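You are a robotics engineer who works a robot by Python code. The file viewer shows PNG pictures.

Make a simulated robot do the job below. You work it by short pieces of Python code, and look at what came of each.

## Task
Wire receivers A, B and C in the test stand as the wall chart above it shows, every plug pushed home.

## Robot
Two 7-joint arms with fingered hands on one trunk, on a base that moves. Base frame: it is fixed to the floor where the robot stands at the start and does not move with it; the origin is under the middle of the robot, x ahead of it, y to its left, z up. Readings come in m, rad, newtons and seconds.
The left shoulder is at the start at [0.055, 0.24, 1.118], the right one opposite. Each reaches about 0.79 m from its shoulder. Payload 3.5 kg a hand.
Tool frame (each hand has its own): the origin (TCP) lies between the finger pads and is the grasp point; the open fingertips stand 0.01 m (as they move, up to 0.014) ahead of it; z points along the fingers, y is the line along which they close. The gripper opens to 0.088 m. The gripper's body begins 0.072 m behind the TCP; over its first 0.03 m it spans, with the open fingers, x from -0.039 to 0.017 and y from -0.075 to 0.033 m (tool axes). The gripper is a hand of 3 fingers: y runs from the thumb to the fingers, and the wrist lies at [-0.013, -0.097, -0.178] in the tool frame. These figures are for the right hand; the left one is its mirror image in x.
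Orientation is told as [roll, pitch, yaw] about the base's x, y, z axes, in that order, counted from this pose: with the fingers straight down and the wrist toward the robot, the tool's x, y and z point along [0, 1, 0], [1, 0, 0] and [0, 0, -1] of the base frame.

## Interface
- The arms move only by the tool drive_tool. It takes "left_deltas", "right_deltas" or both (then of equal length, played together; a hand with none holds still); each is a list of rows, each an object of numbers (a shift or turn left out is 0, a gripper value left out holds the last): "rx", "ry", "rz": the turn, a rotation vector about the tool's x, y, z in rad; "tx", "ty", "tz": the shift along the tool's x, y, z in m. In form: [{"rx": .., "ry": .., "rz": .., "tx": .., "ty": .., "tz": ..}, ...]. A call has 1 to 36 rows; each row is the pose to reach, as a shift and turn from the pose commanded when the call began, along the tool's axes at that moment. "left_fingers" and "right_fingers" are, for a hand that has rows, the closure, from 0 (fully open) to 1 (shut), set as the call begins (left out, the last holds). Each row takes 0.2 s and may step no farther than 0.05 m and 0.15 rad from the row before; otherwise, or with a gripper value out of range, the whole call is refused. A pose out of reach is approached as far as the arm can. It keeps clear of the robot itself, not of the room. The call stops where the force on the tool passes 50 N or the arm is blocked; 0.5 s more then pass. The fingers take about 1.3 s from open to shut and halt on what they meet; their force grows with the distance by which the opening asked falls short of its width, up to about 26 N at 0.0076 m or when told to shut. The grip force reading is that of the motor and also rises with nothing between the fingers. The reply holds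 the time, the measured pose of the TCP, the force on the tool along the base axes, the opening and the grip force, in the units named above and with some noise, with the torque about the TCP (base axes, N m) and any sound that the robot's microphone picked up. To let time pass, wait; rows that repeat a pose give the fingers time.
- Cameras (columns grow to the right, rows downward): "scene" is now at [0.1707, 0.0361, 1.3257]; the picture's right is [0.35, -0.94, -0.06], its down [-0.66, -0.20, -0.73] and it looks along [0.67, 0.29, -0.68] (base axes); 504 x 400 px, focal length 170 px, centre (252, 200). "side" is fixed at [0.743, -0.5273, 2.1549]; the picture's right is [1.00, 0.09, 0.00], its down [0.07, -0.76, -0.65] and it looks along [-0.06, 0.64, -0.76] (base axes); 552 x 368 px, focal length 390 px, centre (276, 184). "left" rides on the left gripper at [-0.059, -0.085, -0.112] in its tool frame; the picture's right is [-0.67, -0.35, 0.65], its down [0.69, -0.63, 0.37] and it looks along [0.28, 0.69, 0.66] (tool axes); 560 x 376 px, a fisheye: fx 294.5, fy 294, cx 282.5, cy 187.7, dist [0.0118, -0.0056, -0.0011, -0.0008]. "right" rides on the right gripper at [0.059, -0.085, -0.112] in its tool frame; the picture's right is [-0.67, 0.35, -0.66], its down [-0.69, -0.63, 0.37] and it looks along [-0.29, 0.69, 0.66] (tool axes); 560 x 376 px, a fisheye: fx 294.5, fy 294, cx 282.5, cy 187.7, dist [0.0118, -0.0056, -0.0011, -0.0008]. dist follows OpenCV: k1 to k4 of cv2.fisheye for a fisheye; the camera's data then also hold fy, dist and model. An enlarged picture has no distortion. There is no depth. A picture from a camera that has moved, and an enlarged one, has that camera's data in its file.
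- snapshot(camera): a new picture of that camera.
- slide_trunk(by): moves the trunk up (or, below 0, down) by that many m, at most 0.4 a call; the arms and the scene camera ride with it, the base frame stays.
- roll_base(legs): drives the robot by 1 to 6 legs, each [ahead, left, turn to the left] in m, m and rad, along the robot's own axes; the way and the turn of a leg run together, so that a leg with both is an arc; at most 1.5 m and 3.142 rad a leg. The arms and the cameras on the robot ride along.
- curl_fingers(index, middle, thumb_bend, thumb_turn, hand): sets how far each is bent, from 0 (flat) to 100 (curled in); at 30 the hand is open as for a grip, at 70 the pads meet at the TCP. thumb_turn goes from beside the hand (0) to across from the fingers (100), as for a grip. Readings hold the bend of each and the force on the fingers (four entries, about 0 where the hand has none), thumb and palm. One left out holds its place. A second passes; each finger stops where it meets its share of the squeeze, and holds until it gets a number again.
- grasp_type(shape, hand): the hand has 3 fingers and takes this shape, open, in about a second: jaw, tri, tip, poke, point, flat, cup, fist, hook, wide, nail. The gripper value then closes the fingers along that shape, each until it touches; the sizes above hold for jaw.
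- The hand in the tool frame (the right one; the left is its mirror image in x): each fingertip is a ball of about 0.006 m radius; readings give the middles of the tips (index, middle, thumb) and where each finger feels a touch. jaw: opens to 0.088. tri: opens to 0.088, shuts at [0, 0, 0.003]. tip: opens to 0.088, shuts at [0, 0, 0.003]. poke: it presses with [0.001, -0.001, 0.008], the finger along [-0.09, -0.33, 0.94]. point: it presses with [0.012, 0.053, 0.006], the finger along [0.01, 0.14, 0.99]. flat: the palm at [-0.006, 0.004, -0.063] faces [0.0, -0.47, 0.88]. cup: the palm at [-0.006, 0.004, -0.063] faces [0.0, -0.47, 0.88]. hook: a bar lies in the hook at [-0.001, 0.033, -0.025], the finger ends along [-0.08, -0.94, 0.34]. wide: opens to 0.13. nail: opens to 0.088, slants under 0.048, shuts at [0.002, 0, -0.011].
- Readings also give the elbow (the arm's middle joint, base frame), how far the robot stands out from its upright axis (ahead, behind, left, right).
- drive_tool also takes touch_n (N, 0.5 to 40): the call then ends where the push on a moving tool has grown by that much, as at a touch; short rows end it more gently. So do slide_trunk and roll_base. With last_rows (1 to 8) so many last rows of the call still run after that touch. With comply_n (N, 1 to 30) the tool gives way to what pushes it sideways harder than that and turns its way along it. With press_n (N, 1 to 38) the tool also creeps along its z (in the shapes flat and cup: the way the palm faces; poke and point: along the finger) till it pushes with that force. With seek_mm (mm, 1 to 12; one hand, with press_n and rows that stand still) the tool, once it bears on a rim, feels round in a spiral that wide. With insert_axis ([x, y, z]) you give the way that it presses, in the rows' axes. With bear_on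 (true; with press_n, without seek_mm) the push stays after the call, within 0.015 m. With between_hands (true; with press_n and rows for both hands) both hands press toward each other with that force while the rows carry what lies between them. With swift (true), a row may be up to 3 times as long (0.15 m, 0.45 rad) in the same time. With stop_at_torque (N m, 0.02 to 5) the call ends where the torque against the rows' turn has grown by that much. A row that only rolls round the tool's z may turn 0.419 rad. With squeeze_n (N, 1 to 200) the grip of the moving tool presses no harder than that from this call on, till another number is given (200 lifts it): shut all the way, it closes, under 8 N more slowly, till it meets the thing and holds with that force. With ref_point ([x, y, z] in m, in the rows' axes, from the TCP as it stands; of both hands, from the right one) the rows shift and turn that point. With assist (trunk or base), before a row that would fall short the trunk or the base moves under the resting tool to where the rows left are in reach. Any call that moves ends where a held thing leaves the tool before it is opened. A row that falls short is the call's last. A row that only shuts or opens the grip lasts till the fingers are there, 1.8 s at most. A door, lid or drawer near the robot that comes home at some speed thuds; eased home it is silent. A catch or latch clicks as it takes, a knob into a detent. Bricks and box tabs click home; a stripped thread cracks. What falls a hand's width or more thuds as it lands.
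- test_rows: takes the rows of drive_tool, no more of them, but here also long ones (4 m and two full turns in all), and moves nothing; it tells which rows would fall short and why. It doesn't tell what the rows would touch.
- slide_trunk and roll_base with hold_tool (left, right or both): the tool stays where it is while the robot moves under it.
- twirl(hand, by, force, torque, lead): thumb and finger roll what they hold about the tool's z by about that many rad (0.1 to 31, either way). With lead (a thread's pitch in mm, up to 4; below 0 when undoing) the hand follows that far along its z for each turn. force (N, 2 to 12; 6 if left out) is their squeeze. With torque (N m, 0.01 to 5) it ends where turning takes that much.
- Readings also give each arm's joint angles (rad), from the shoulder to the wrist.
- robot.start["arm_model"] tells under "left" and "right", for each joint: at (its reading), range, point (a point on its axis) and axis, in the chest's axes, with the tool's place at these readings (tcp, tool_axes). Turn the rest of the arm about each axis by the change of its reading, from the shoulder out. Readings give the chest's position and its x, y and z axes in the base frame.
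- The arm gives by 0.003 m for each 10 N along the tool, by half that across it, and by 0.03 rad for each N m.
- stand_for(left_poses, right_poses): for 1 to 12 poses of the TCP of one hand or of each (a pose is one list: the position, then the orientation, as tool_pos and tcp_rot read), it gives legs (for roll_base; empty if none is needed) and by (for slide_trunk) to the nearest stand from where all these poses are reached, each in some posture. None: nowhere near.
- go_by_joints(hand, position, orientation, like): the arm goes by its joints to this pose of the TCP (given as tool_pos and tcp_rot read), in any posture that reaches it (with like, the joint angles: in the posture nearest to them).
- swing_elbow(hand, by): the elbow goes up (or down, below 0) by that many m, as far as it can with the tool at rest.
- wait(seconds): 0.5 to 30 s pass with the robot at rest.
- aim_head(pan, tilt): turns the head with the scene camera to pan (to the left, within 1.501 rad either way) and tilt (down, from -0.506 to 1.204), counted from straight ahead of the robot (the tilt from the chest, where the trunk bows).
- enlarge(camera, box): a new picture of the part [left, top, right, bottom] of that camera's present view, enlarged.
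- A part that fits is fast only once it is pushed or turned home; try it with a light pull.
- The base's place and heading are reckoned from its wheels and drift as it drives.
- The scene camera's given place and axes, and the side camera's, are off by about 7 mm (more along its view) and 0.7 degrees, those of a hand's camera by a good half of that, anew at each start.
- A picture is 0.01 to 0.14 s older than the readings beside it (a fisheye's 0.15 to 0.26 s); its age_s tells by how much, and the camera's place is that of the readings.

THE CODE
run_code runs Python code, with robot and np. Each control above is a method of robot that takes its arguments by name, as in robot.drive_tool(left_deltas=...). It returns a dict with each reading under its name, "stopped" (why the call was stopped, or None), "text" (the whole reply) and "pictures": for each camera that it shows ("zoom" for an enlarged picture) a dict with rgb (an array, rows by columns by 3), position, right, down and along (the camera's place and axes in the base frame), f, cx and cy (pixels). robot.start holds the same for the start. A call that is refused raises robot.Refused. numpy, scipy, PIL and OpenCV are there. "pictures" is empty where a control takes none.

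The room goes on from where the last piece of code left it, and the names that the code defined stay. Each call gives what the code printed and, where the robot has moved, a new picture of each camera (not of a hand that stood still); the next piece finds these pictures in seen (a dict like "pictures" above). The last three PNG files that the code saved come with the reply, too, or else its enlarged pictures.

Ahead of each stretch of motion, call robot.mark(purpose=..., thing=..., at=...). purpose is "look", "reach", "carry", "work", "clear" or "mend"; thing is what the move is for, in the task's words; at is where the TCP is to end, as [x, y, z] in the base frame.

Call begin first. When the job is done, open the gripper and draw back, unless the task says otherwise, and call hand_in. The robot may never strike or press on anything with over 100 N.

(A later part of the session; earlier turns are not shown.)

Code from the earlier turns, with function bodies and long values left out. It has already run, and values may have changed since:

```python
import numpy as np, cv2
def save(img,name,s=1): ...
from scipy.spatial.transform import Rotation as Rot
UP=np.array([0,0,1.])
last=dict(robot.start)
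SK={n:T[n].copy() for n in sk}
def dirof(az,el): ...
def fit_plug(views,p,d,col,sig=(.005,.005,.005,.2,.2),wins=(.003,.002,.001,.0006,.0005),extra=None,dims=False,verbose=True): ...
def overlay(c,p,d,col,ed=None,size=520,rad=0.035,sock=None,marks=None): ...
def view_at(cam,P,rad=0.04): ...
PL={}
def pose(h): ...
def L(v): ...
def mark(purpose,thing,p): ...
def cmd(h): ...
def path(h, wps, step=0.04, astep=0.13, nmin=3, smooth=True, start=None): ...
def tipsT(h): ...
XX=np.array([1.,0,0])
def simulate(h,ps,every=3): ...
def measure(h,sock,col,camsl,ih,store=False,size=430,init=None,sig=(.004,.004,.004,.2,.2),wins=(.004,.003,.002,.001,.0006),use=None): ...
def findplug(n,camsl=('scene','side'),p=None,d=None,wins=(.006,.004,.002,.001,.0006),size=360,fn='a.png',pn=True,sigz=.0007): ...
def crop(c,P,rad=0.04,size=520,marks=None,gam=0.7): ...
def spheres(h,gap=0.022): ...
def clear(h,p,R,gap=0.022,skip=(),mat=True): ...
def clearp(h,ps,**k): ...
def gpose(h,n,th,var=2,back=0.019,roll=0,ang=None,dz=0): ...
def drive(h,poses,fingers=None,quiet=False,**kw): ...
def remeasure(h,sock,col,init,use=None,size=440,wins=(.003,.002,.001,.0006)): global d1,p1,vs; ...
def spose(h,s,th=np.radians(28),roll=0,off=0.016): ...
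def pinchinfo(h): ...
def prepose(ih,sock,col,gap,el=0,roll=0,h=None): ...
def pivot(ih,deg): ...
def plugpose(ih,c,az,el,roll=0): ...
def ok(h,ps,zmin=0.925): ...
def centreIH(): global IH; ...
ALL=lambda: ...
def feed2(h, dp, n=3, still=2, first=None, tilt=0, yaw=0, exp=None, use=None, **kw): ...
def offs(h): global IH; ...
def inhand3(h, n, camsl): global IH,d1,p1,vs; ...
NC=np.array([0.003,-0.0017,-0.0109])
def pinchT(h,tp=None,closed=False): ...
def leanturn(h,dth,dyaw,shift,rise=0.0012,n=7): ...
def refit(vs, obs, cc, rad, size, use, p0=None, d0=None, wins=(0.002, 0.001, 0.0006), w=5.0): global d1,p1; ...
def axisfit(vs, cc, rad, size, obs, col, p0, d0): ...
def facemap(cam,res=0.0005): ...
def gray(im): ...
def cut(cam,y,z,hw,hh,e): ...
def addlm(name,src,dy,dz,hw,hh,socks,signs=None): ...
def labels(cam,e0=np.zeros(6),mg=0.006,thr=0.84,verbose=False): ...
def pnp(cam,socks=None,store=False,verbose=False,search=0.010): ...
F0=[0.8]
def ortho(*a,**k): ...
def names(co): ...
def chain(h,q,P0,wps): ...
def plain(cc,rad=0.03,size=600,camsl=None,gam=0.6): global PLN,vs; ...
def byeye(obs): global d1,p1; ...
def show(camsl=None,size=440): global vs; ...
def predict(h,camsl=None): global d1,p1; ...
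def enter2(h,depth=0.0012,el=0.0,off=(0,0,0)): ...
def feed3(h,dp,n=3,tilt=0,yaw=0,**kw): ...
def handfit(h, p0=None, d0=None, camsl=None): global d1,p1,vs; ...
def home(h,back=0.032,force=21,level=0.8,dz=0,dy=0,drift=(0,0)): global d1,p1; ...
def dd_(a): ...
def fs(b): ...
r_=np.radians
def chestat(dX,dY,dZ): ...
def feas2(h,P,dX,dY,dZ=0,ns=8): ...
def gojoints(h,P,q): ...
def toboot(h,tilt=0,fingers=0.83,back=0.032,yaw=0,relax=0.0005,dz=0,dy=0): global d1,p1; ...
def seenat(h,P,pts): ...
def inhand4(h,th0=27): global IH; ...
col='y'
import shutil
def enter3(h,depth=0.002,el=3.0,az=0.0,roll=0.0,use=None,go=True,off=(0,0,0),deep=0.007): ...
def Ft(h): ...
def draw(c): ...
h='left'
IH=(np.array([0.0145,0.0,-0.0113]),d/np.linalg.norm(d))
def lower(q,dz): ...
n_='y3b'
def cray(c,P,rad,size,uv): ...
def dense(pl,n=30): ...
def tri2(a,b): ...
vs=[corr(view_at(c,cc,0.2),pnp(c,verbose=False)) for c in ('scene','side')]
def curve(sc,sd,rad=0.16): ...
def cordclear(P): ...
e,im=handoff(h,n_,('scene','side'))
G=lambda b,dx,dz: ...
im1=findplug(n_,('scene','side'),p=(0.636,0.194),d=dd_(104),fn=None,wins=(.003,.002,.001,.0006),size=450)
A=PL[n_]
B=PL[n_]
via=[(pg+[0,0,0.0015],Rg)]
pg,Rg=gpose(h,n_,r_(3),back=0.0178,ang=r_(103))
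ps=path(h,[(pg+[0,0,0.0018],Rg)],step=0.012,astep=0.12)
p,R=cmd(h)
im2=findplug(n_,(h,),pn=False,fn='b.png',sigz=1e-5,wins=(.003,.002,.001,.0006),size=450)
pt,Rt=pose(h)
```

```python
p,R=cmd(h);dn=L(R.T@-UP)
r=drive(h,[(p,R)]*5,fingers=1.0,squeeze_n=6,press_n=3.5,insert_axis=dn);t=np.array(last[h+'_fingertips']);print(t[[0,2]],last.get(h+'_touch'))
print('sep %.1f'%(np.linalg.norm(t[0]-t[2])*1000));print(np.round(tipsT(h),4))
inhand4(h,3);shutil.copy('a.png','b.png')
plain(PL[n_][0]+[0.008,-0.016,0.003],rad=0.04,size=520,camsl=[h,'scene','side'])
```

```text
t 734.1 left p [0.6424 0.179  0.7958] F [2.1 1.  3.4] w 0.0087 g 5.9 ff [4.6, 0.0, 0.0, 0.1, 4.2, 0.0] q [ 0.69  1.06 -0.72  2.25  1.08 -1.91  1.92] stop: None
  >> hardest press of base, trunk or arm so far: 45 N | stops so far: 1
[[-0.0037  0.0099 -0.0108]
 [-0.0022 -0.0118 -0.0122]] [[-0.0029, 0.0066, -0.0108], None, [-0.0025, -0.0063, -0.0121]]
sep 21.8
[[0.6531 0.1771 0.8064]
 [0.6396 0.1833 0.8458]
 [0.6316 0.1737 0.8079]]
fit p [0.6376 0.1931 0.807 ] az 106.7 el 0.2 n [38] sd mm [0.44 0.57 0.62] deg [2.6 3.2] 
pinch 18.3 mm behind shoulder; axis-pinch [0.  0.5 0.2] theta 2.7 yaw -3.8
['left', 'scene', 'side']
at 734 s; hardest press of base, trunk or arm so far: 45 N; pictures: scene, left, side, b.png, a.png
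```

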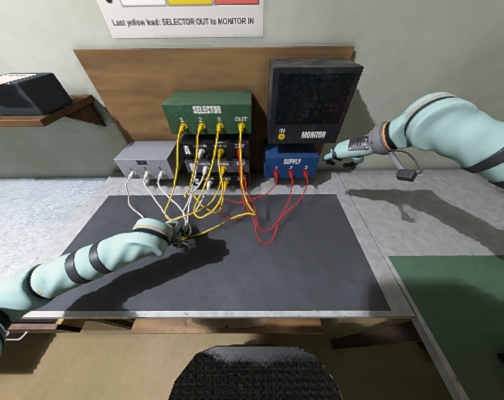

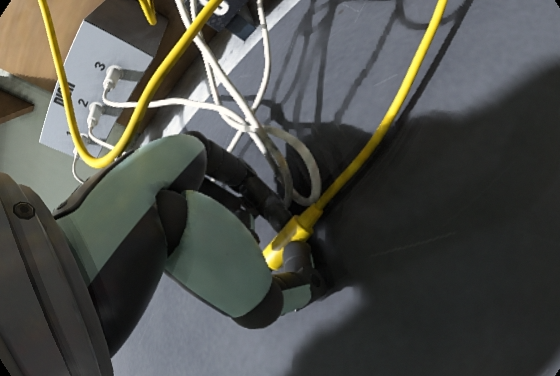

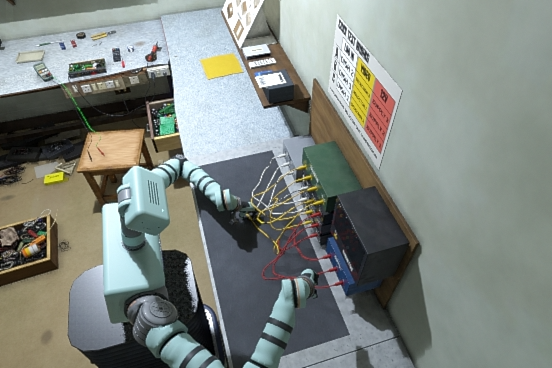

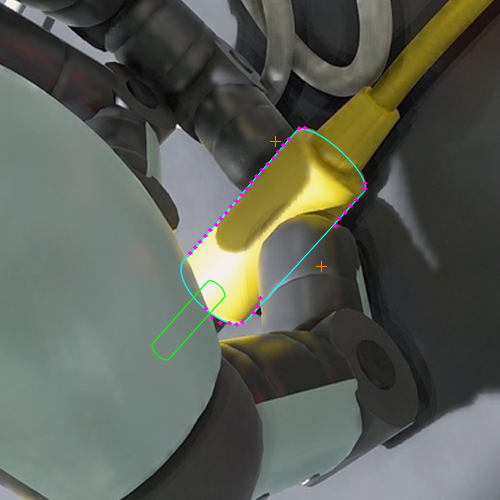

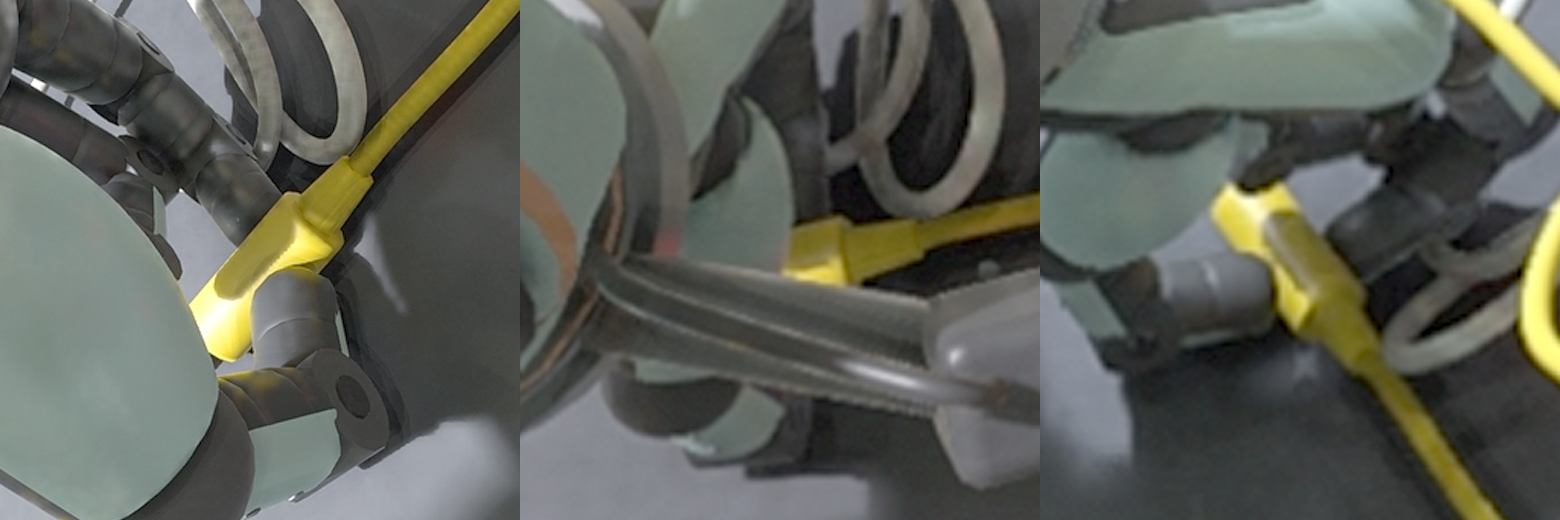

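```python
for dyaw,sh in((-60,(-0.025,-0.03)),(-70,(-0.03,-0.035)),(-70,(-0.03,-0.06))):
    ps=leanturn(h,38,dyaw,sh,rise=0.001,n=13);print(dyaw,sh);simulate(h,ps,every=4);ok(h,ps,zmin=0.935);print([cordclear(P)[0] for P in ps],[round(clear(h,*P,gap=0.009)[0]*1000) for P in ps])
    print(max(Rot.from_matrix(a[1].T@b[1]).magnitude() for a,b in zip(ps[:-1],ps[1:])))
```

```text
-60 (-0.025, -0.03)
    [0.641 0.178 0.795] [ 0.69  1.07 -0.73  2.24  1.07 -1.88  1.86] 0.0 [0.4  0.41 0.96]
    [0.635 0.169 0.796] [ 0.76  1.08 -0.83  2.28  1.02 -1.86  1.55] 0.0 [0.41 0.4  0.97]
    [0.629 0.157 0.799] [ 0.79  1.1  -0.97  2.35  0.81 -1.75  1.19] 0.0 [0.42 0.41 0.98]
    [0.625 0.148 0.8  ] [ 0.79  1.15 -1.08  2.4   0.57 -1.58  0.94] 0.0 [0.41 0.41 0.98]
min margin 0.11
elbow lowest [0.402 0.406 0.961] row 0 end [0.41 0.41 0.98] ikerr 0.000
[-1, -1, 1, 5, 9, 16, 23, 29, 31, 33, 37, 41, 45] [14, 15, 14, 14, 14, 13, 13, 12, 12, 11, 11, 10, 10]
0.11903231682244887
-70 (-0.03, -0.035)
    [0.641 0.177 0.795] [ 0.69  1.07 -0.73  2.24  1.06 -1.87  1.85] 0.0 [0.4  0.41 0.96]
    [0.633 0.167 0.796] [ 0.75  1.1  -0.83  2.29  0.99 -1.79  1.47] 0.0 [0.41 0.41 0.97]
    [0.626 0.153 0.799] [ 0.77  1.15 -0.96  2.37  0.76 -1.59  1.03] 0.0 [0.41 0.41 0.98]
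    [0.621 0.141 0.8  ] [ 0.75  1.22 -1.05  2.42  0.5  -1.34  0.73] 0.0 [0.4  0.43 1.  ]
min margin 0.09
elbow lowest [0.401 0.407 0.961] row 0 end [0.4  0.43 1.  ] ikerr 0.000
[-1, -1, 2, 6, 12, 20, 28, 32, 34, 39, 45, 51, 56] [14, 15, 14, 14, 14, 13, 13, 12, 12, 11, 11, 10, 10]
0.13349181022568704
-70 (-0.03, -0.06)
    [0.641 0.176 0.795] [ 0.69  1.07 -0.74  2.24  1.06 -1.88  1.85] 0.0 [0.4  0.41 0.96]
    [0.633 0.158 0.796] [ 0.76  1.07 -0.84  2.28  1.   -1.83  1.5 ] 0.0 [0.42 0.4  0.97]
    [0.626 0.135 0.799] [ 0.81  1.08 -0.99  2.36  0.78 -1.67  1.08] 0.0 [0.42 0.4  0.97]
    [0.621 0.116 0.8  ] [ 0.81  1.13 -1.11  2.41  0.53 -1.45  0.78] 0.0 [0.41 0.41 0.98]
min margin 0.1
elbow lowest [0.402 0.406 0.961] row 0 end [0.41 0.41 0.98] ikerr 0.000
[-1, 0, 3, 8, 15, 23, 24, 26, 32, 40, 48, 56, 61] [14, 15, 14, 14, 14, 13, 13, 12, 12, 11, 11, 10, 10]
0.13349181022568704
at 734 s; hardest press of base, trunk or arm so far: 45 N; pictures: scene, side
```

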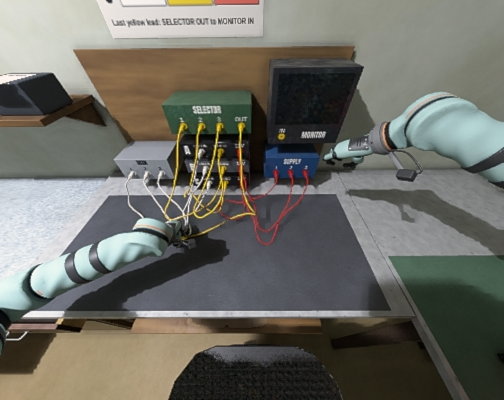

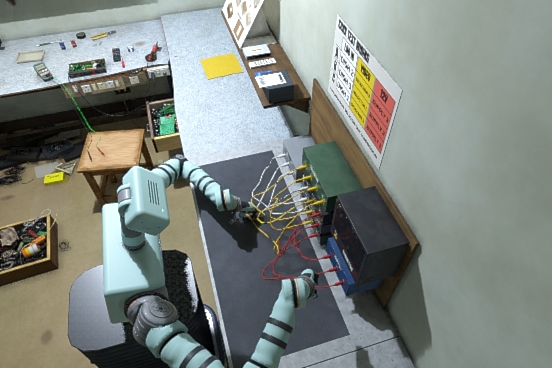

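```python
ps=leanturn(h,38,-70,(-0.02,-0.06),rise=0.001,n=13);simulate(h,ps,every=6);assert ok(h,ps,zmin=0.935);print([cordclear(P)[0] for P in ps])
sock='MI'
mark('carry','yellow lead plug to MONITOR IN',spose(h,sock)[0])
r=drive(h,ps+[ps[-1]]);print(last[h+'_fingertips'],last.get(h+'_touch'))
inhand4(h,28)
```

```text
[0.641 0.176 0.795] [ 0.7   1.07 -0.74  2.24  1.06 -1.88  1.85] 0.0 [0.4  0.41 0.96]
    [0.635 0.146 0.798] [ 0.8   1.06 -0.91  2.3   0.91 -1.75  1.27] 0.0 [0.42 0.4  0.97]
    [0.631 0.116 0.8  ] [ 0.83  1.12 -1.1   2.38  0.54 -1.42  0.76] 0.0 [0.42 0.41 0.98]
min margin 0.13
elbow lowest [0.402 0.406 0.961] row 0 end [0.42 0.41 0.98] ikerr 0.000
[-1, 0, 3, 7, 13, 21, 20, 22, 27, 34, 42, 49, 54]
t 737.3 left p [0.6313 0.1158 0.8007] F [0.3 0.4 0.6] w 0.0077 g 6.5 ff [4.0, 0.0, 0.0, 0.0, 4.2, 0.0] q [ 0.83  1.12 -1.09  2.4   0.55 -1.45  0.77] stop: None
  >> hardest press of base, trunk or arm so far: 45 N | stops so far: 1
[[-0.0033, 0.0076, -0.0107], [0.0074, -0.002, -0.0497], [-0.0022, -0.0102, -0.0121]] [[-0.0033, 0.0053, -0.0117], None, [-0.0002, -0.0058, -0.0095]]
fit p [0.6381 0.1205 0.8148] az 36.0 el 11.9 n [39] sd mm [1.02 0.24 0.27] deg [1.9 1.4] 
pinch 18.9 mm behind shoulder; axis-pinch [ 1.8  1.5 -3. ] theta 29.1 yaw -2.6
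at 738 s; hardest press of base, trunk or arm so far: 45 N; pictures: scene, left, side, a.png
```

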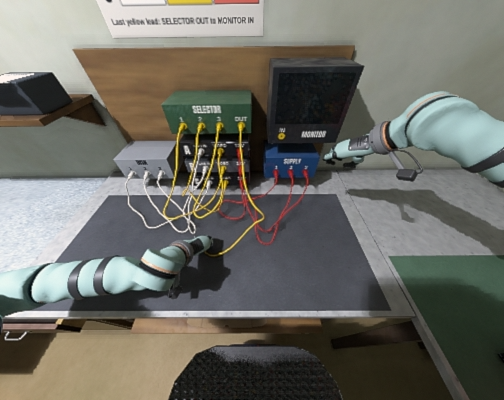

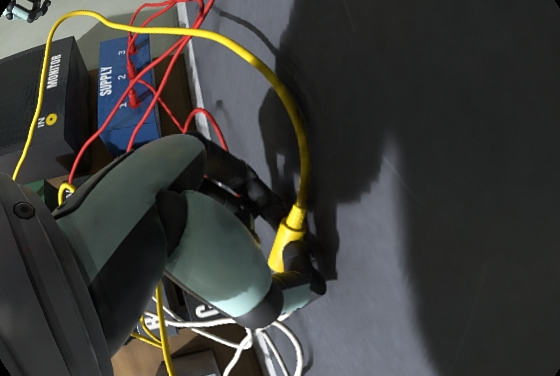

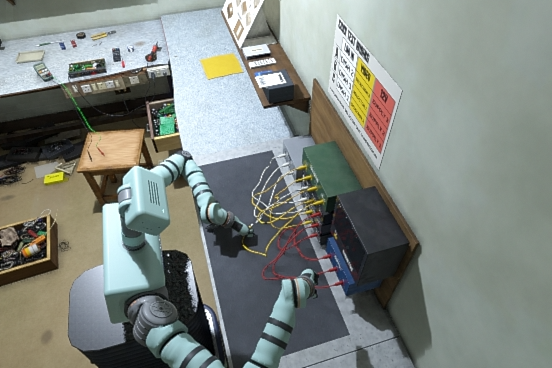

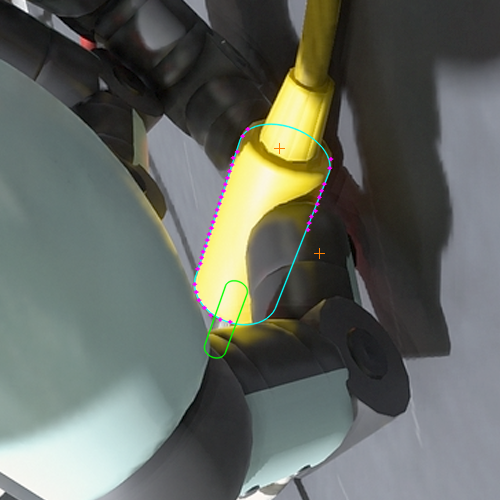

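```python
pt,Rt=pose(h);a=pt+Rt@IH[0];d=Rt@IH[1]
plain(a-0.012*d,rad=0.03,size=520)
```

```text
['left', 'scene', 'side']
at 738 s; hardest press of base, trunk or arm so far: 45 N; pictures: a.png
```

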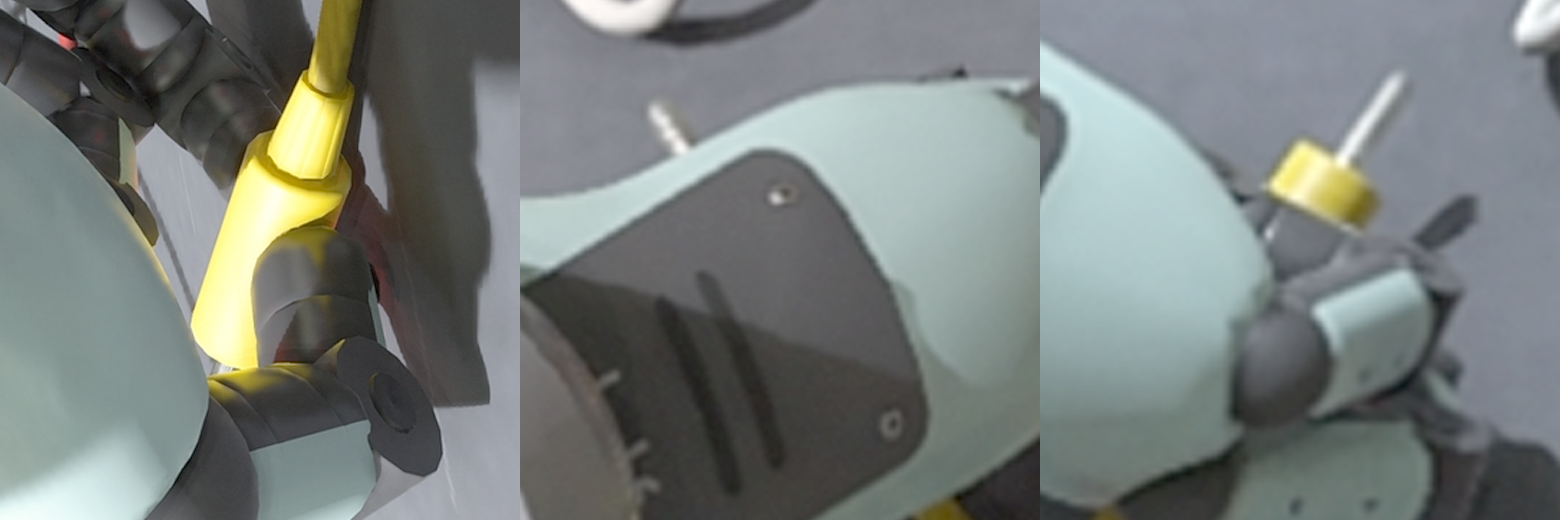

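```python
c_,rad_,sz=PLN
tip,err=tri2(cray(vs[1],c_,rad_,sz,(657-520,108)),cray(vs[2],c_,rad_,sz,(1400-1040,72)));print(tip,err,'fit tip',a+d*0.013)
v=view_at(h,a-0.012*d,0.045)
aa,dd,ed=fit_plug([v],tip-d*0.013,d,col,sig=(.0007,.0007,.0007,.1,.15),wins=(.003,.002,.001,.0006))
IH=(Rt.T@(aa-pt),Rt.T@dd);pinchinfo(h)
save(np.hstack([overlay(w,aa,dd,col,e_,size=450,rad=0.035,marks=tipsT(h)[[0,2]]) for w,e_ in zip([v,vs[1],vs[2]],[ed[0],None,None])]),'a.png')
```

```text
[0.6451 0.1304 0.819 ] 0.0012005724214556065 fit tip [0.6484 0.1279 0.8175]
fit p [0.635  0.1227 0.817 ] az 39.9 el 13.8 n [37] sd mm [0.62 0.22 0.26] deg [2.1 1.7] 
pinch 18.4 mm behind shoulder; axis-pinch [ 2.3 -0.9 -4.7] theta 27.2 yaw -6.5
at 738 s; hardest press of base, trunk or arm so far: 45 N; pictures: a.png
```

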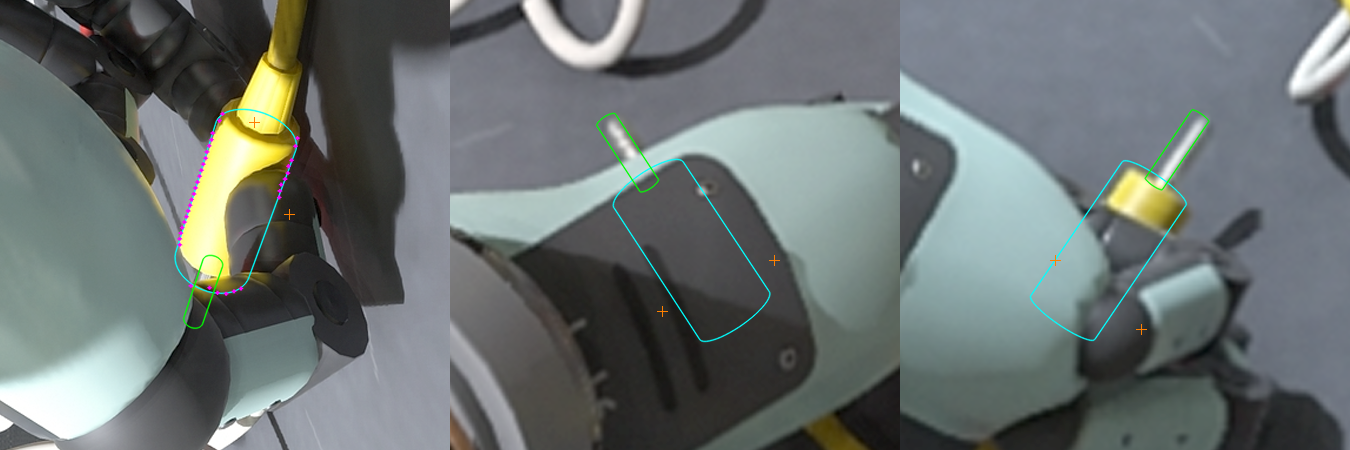

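```python
IH=(0.5*(IH[0]+Rt.T@(a-pt)),(IH[1]+Rt.T@d)/np.linalg.norm(IH[1]+Rt.T@d));pinchinfo(h);IH0=IH
v0=view_at(h,pt+Rt@NC*[-1,1,1] if False else pinchT(h,pose(h)),0.045);c0=crop(v0,pinchT(h,pose(h)),0.03,500)
p,R=cmd(h)
ps=[(p+[0,-0.001,0.003],R),(p+[0,-0.004,0.008],R),(p+[0,-0.009,0.013],R),(p+[0,-0.013,0.016],R)]
r=drive(h,ps,squeeze_n=7);print(last[h+'_fingertips'],last.get(h+'_touch'))
inhand4(h,27);shutil.copy('a.png','b.png')
v1=view_at(h,pinchT(h,pose(h)),0.045);save(np.hstack([c0,crop(v1,pinchT(h,pose(h)),0.03,500)]),'a.png')
```

```text
pinch 18.6 mm behind shoulder; axis-pinch [ 2.1  0.3 -3.8] theta 28.1 yaw -4.6
t 739.1 left p [0.6321 0.1015 0.8173] F [ 1.  -1.4 -0.6] w 0.006 g 7.2 ff [5.4, 0.0, 0.0, 0.0, 5.4, 0.0] q [ 0.87  1.08 -1.08  2.42  0.63 -1.54  0.79] stop: None
  >> hardest press of base, trunk or arm so far: 45 N | stops so far: 1
[[-0.0031, 0.0067, -0.0108], [0.0074, -0.002, -0.0497], [-0.0022, -0.0102, -0.0121]] [[-0.0029, 0.005, -0.0107], None, [-0.0008, -0.0067, -0.0108]]
fit p [0.6383 0.1052 0.8305] az 35.7 el 17.4 n [41] sd mm [0.96 0.2  0.25] deg [1.7 1.5] 
pinch 17.7 mm behind shoulder; axis-pinch [ 0.5  2.4 -0.9] theta 23.6 yaw -2.5
at 739 s; hardest press of base, trunk or arm so far: 45 N; pictures: scene, left, side, b.png, a.png
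```

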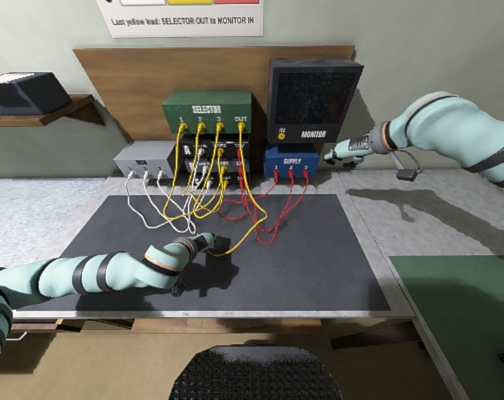

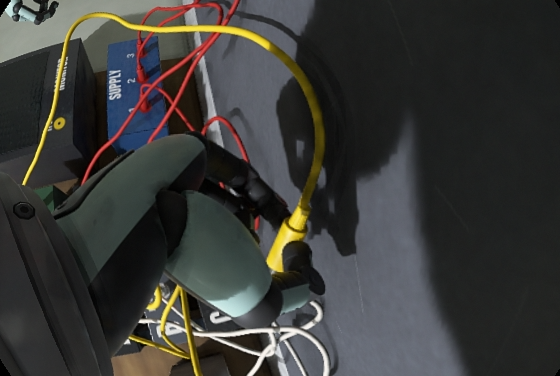

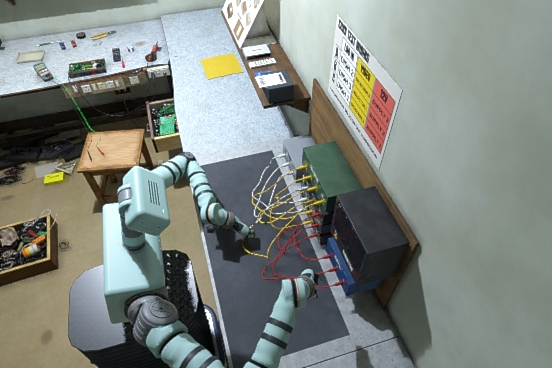

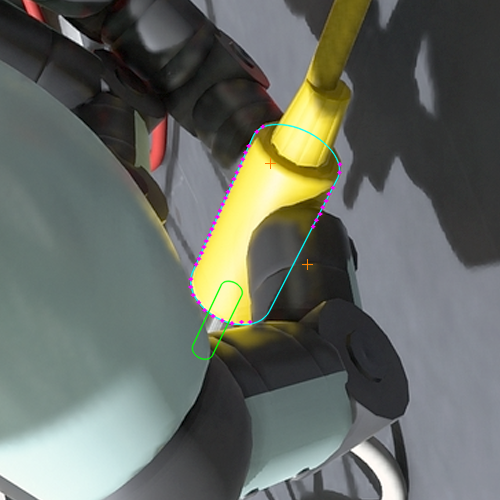

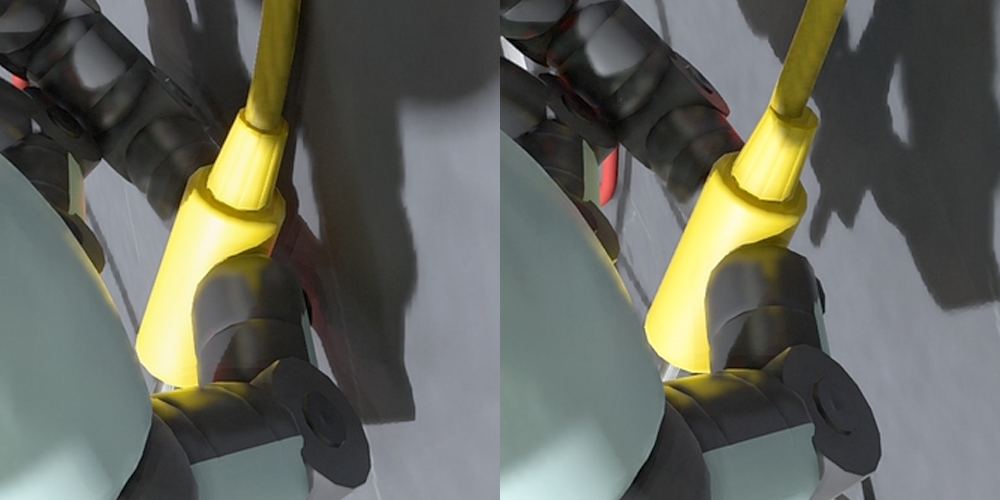

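```python
IH=(0.5*(IH[0]+IH0[0]),IH[1]);pinchinfo(h)
IHe=pivot(IH,4)
pre=prepose(IHe,sock,col,0.012,el=3,roll=0)
wps=[plugpose(IHe,[0.64,0.01,0.865],28,15),plugpose(IHe,[0.66,-0.10,0.93],16,10),plugpose(IHe,[0.76,-0.15,1.025],3,4),pre]
ps=path(h,wps,step=0.035,astep=0.1)+[pre];print(len(ps));simulate(h,ps,every=2);ok(h,ps,zmin=0.935);clearp(h,ps,gap=0.009)
print(clear(h,pre[0]+XX*0.019,pre[1],gap=0.009))
def handgap(P):
    nm,C,rr=spheres('left',0.016);W=C@P[1].T+P[0];pr,Rr=pose('right');n2,C2,r2=spheres('right',0.02);W2=C2@Rr.T+pr
    D=np.linalg.norm(W[:,None]-W2[None],axis=2)-rr[:,None]-r2[None];return round(float(D.min())*1000)
print([handgap(P) for P in ps[-6:]])
```

```text
pinch 18.3 mm behind shoulder; axis-pinch [ 0.8  1.2 -1.7] theta 23.6 yaw -2.5
16
    [0.632 0.089 0.821] [ 0.9   1.06 -1.07  2.41  0.67 -1.54  0.78] 0.0 [0.44 0.39 0.98]
    [0.632 0.027 0.843] [ 1.02  0.91 -1.06  2.37  0.83 -1.6   0.77] 0.0 [0.48 0.35 0.97]
    [ 0.639 -0.032  0.873] [ 1.17  0.77 -1.05  2.28  1.01 -1.62  0.73] 0.0 [0.52 0.31 0.98]
    [ 0.649 -0.09   0.908] [ 1.32  0.65 -1.02  2.14  1.17 -1.58  0.64] 0.0 [0.55 0.26 1.01]
    [ 0.686 -0.12   0.95 ] [ 1.45  0.6  -0.95  1.91  1.37 -1.47  0.38] 0.0 [0.56 0.24 1.04]
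    [ 0.731 -0.143  0.995] [ 1.57  0.53 -0.89  1.6   1.61 -1.42  0.07] 0.0 [0.57 0.21 1.07]
    [ 0.79  -0.152  1.02 ] [ 1.67  0.41 -0.82  1.2   1.77 -1.42 -0.26] 0.0 [0.58 0.17 1.09]
    [ 0.836 -0.152  1.028] [ 1.76  0.3  -0.77  0.82  1.84 -1.44 -0.54] 0.0 [0.57 0.12 1.11]
    [ 0.836 -0.152  1.028] [ 1.76  0.3  -0.77  0.82  1.84 -1.44 -0.54] 0.0 [0.57 0.12 1.11]
min margin 0.11
elbow lowest [0.478 0.352 0.972] row 2 end [0.57 0.12 1.11] ikerr 0.000
clearance 30.2 mm midPIP-mon row 14/16
(np.float64(0.011177717707734687), 'midPIP', 'mon')
[62, 46, 50, 67, 78, 78]
at 739 s; hardest press of base, trunk or arm so far: 45 N; pictures: scene, side
```

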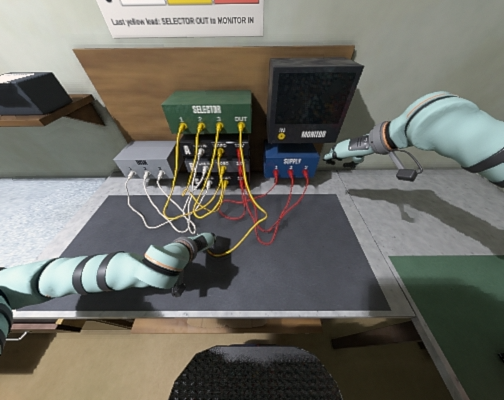

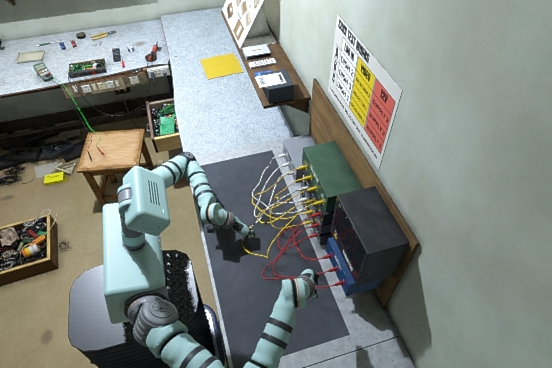

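```python
r=drive(h,ps,squeeze_n=9);print(last[h+'_fingertips'],last.get(h+'_touch'))
p1,d1,vs=measure(h,sock,col,ALL(),IHe,use=(h,'scene','right'));offs(h)
```

```text
t 743.3 left p [ 0.8352 -0.1519  1.0279] F [ 0.3 -0.1  0. ] w 0.0054 g 9.2 ff [7.1, 0.1, 0.1, 0.0, 7.1, 0.1] q [ 1.75  0.3  -0.76  0.84  1.83 -1.44 -0.52] stop: None
  >> hardest press of base, trunk or arm so far: 45 N | stops so far: 1
[[-0.0031, 0.0067, -0.0108], [0.0074, -0.002, -0.0497], [-0.002, -0.0089, -0.0111]] [[-0.0026, 0.0053, -0.011], None, [-0.0017, -0.0061, -0.0114]]
fit p [ 0.8445 -0.152   1.04  ] az -1.1 el 2.4 n [39, 30, 52] sd mm [0.16 0.14 0.12] deg [0.5 0.5] 
tip-socket mm [-14.5  -0.8  -0.8] shoulder [-27.5  -0.5  -1.3] in hand [ 0.0133 -0.0004 -0.0076] [ 0.9375 -0.0255  0.3471]
pinch 17.8 mm behind shoulder; axis-pinch [ 0.5  1.1 -1.3] theta 20.4 yaw -1.8
axis-pinch (table) [-0.1 -1.1  1.4] pinch-socket [-45.2   0.9  -3.4]
at 743 s; hardest press of base, trunk or arm so far: 45 N; pictures: scene, left, side, a.png
```

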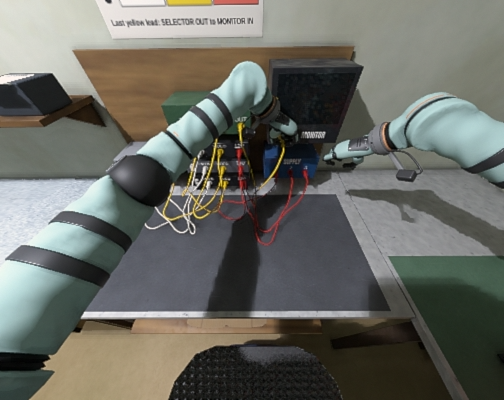

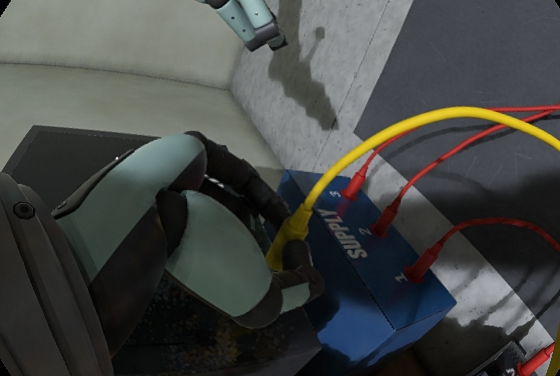

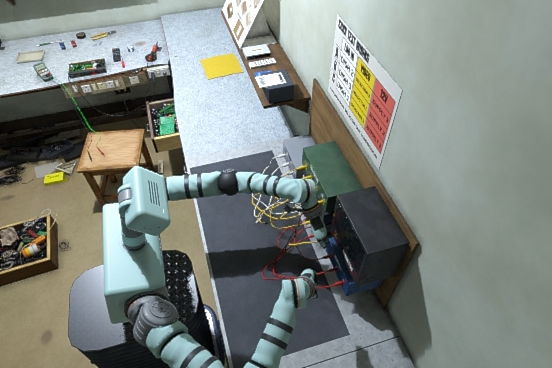

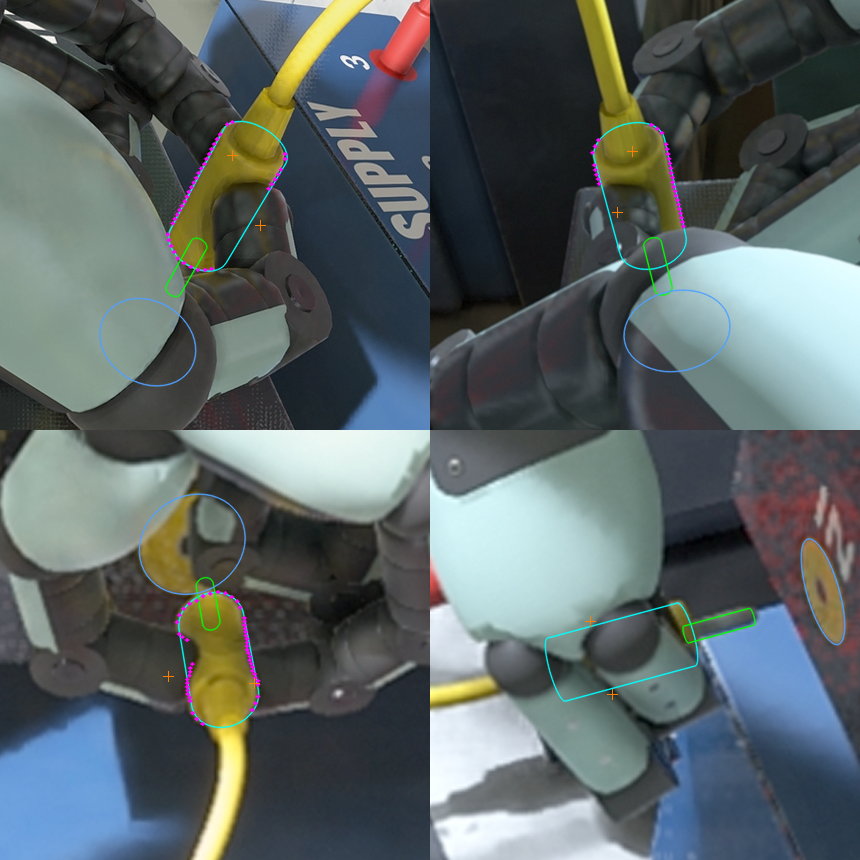

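```python
okk=enter3(h,depth=0.0018,el=3.0,use=(h,'scene','right'));print(okk,Ft(h));offs(h);shutil.copy('a.png','b.png')
plain(SK[sock]+[-0.008,0,0],rad=0.022,size=480,camsl=[h,'scene','side'])
```

```text
clearance 8.3 mm midPIP-mon row 0/1
t 744.9 left p [ 0.8521 -0.1527  1.0298] F [-1.1  0.6 -0.4] w 0.0049 g 8.9 ff [8.3, 0.0, 0.0, 0.1, 7.6, 0.0] q [ 1.79  0.26 -0.75  0.71  1.82 -1.42 -0.59] stop: None
  >> hardest press of base, trunk or arm so far: 45 N | stops so far: 1
[[-0.0031, 0.0067, -0.0108], [0.0074, -0.002, -0.0497], [-0.0018, -0.0104, -0.012]] [[-0.0015, 0.0057, -0.01], None, [-0.0019, -0.0074, -0.0113]]
fit p [ 0.8601 -0.1521  1.0413] az -0.5 el 1.6 n [37, 18, 49] sd mm [0.21 0.15 0.18] deg [0.5 0.5] 
tip-socket mm [ 1.1 -0.8  0.3] shoulder [-11.9  -0.7  -0.1] in hand [ 0.0119 -0.0008 -0.0073] [ 0.9286 -0.013   0.3708]
True [-1.0618  0.5681 -0.4   ]
pinch 18.0 mm behind shoulder; axis-pinch [ 0.4  1.7 -0.9] theta 21.8 yaw -1.2
axis-pinch (table) [-0.  -1.7  1. ] pinch-socket [-29.8   1.2  -1.6]
['left', 'scene', 'side']
at 745 s; hardest press of base, trunk or arm so far: 45 N; pictures: scene, left, side, b.png, a.png
```

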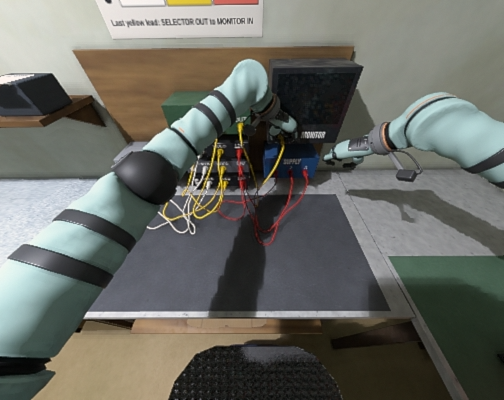

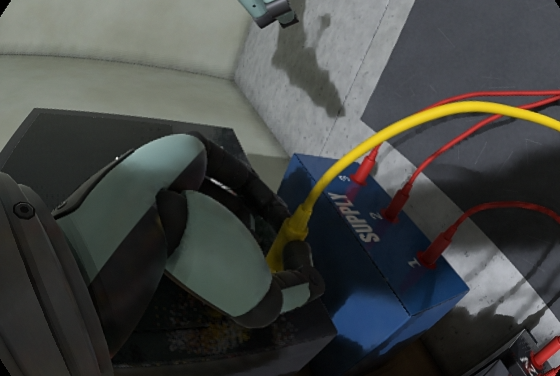

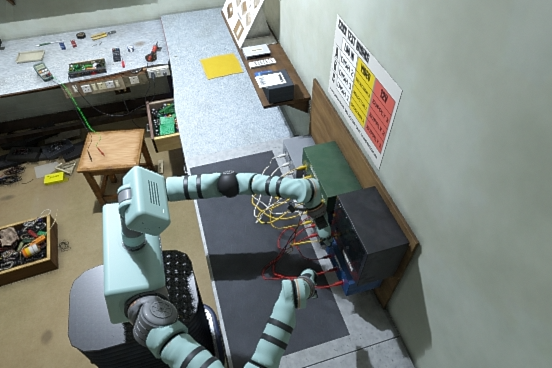

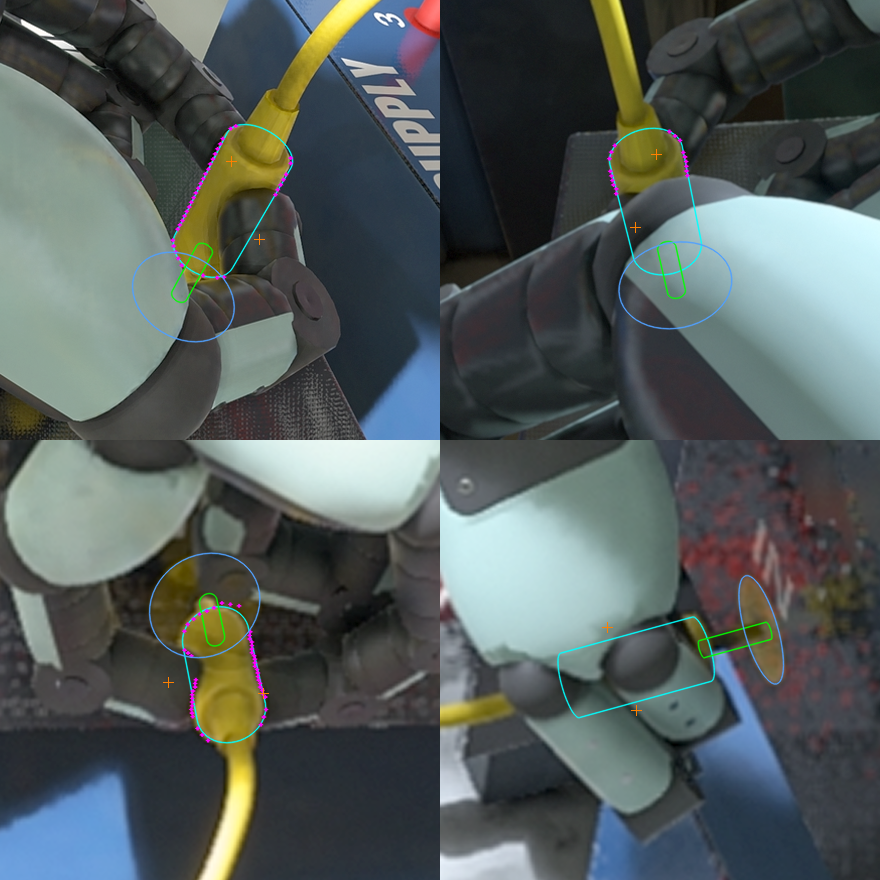

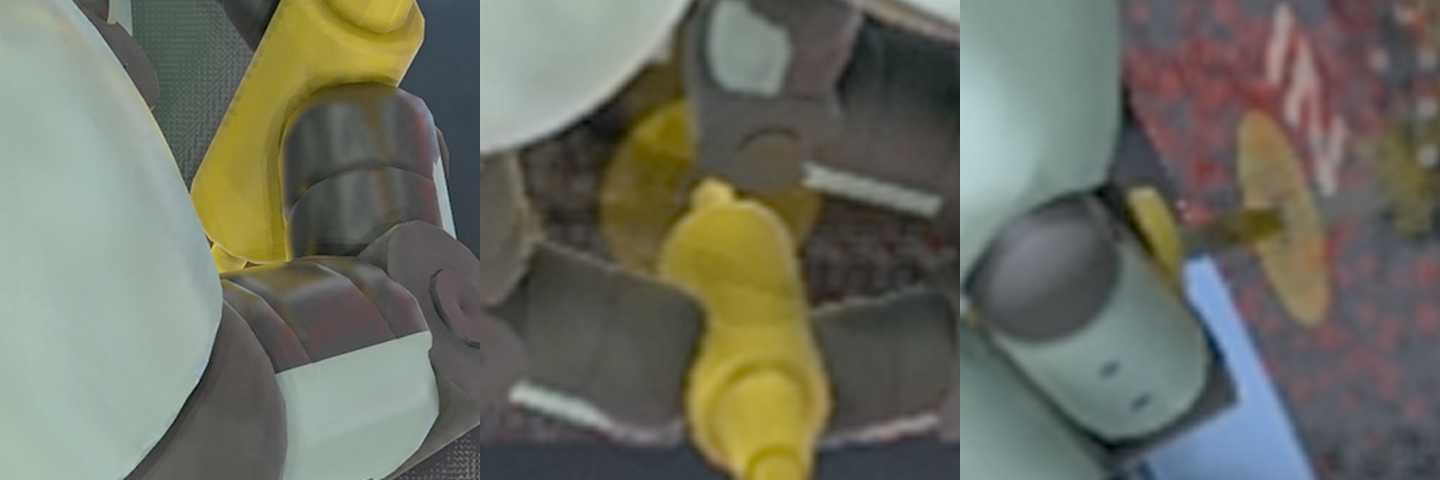

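```python
F0[0]=1
r=feed2(h,[0.007,0.0008,0.0005],n=4,tilt=3,first=(0.0006,0),use=(h,'scene','right'))
print(Ft(h));offs(h)
```

```text
clear (np.float64(0.007624436773529426), 'midPIP', 'mon')
t 746.4 left p [ 0.8582 -0.1516  1.029 ] F [-4.3 -1.2 -1.1] w 0.005 g 9.0 ff [9.9, 0.0, 0.0, 0.0, 8.0, 0.1] q [ 1.78  0.26 -0.75  0.72  1.78 -1.38 -0.63] stop: None
  >> hardest press of base, trunk or arm so far: 45 N | stops so far: 1
[[-0.0031, 0.0067, -0.0108], [0.0074, -0.002, -0.0497], [-0.0018, -0.0104, -0.012]] [[-0.0011, 0.0039, -0.0092], None, [-0.0028, -0.0068, -0.0115]]
fit p [ 0.8655 -0.1513  1.0423] az -0.9 el 2.8 n [39, 13, 46] sd mm [0.23 0.23 0.2 ] deg [0.7 0.6] 
tip-socket mm [ 6.5 -0.1  1.6] shoulder [-6.5  0.1  1. ] in hand [ 0.0124 -0.0005 -0.0087] [ 0.9188 -0.0103  0.3945]
[-4.3238 -1.1809 -1.1   ]
pinch 17.5 mm behind shoulder; axis-pinch [ 0.5  1.7 -1.2] theta 23.3 yaw -0.9
axis-pinch (table) [-0.1 -1.7  1.3] pinch-socket [-23.8   2.1  -1.2]
at 746 s; hardest press of base, trunk or arm so far: 45 N; pictures: scene, left, side, a.png
```

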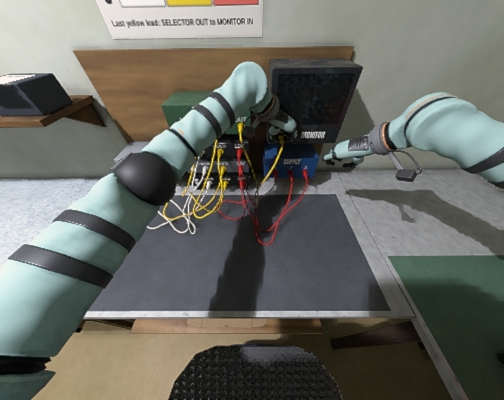

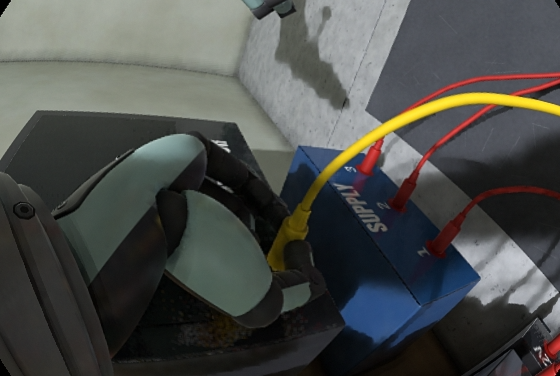

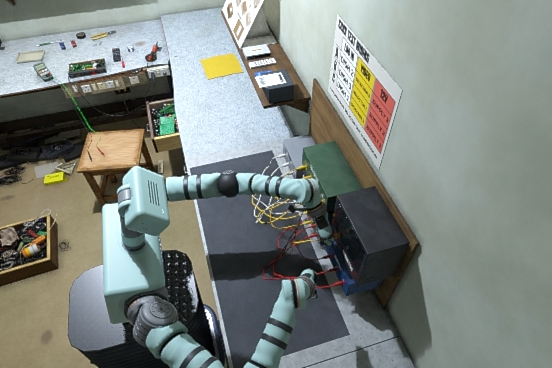

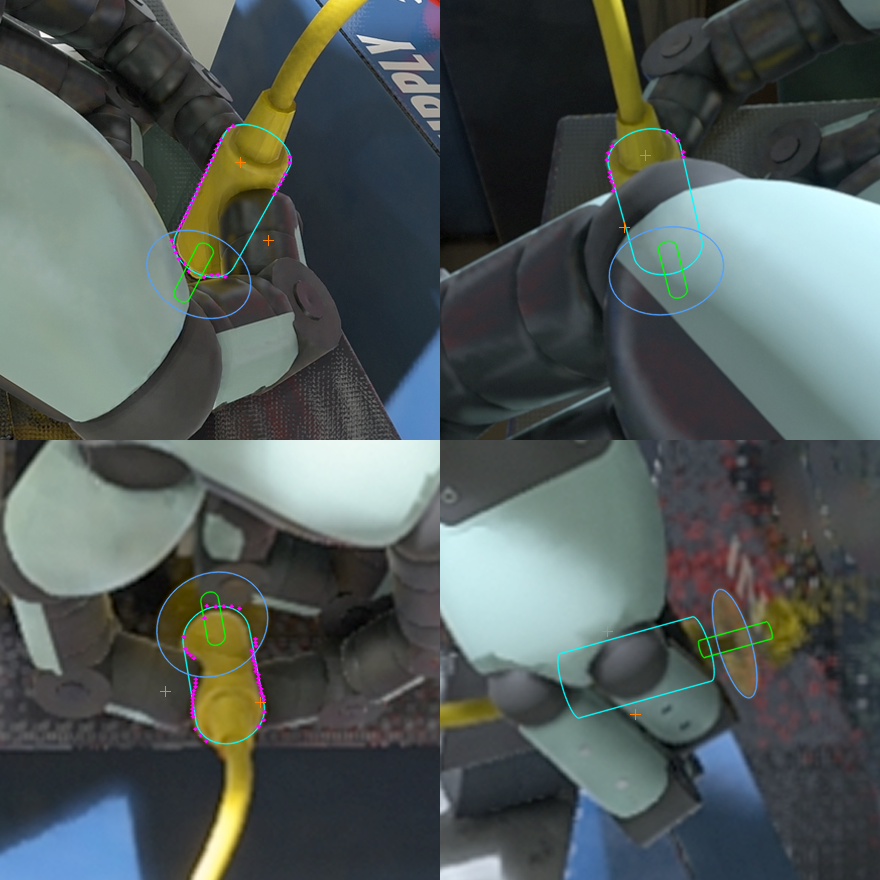

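```python
p1=SK[sock]+[-0.0066,0,0.0002];d1=dirof(r_(-0.5),r_(2.3))
toboot(h,tilt=2,fingers=0.835,back=0.031,dz=0.0006)
remeasure(h,sock,col,(p1,d1),(h,'scene','right','side'))
print('pinch - boot',np.round((pinchT(h,closed=True)-(p1-0.032*d1))*1000,1),Ft(h))
```

```text
move [-16.   -2.2   1.4]
clearance 9.3 mm midPIP-mon row 0/7
t 748.0 left p [ 0.8435 -0.1526  1.0324] F [0.1 0.1 0.4] w 0.015 g 0.1 ff [0.1, 0.0, 0.0, 0.1, 0.0, 0.0] q [ 1.73  0.33 -0.78  0.92  1.73 -1.37 -0.51] stop: None
  >> hardest press of base, trunk or arm so far: 45 N | stops so far: 1
fit p [ 0.8655 -0.1506  1.0412] az 0.3 el 1.2 n [21, 10, 45, 36] sd mm [0.11 0.15 0.21] deg [0.5 0.6] 
tip-socket mm [6.5 0.9 0.2] shoulder [-6.5  0.9 -0.1] in hand [ 0.0235 -0.0026  0.0025] [ 0.8921 -0.0271  0.451 ]
pinch - boot [ 0.8  0.2 -0.3] [0.1315 0.0521 0.4   ]
at 748 s; hardest press of base, trunk or arm so far: 45 N; pictures: scene, left, side, a.png
```

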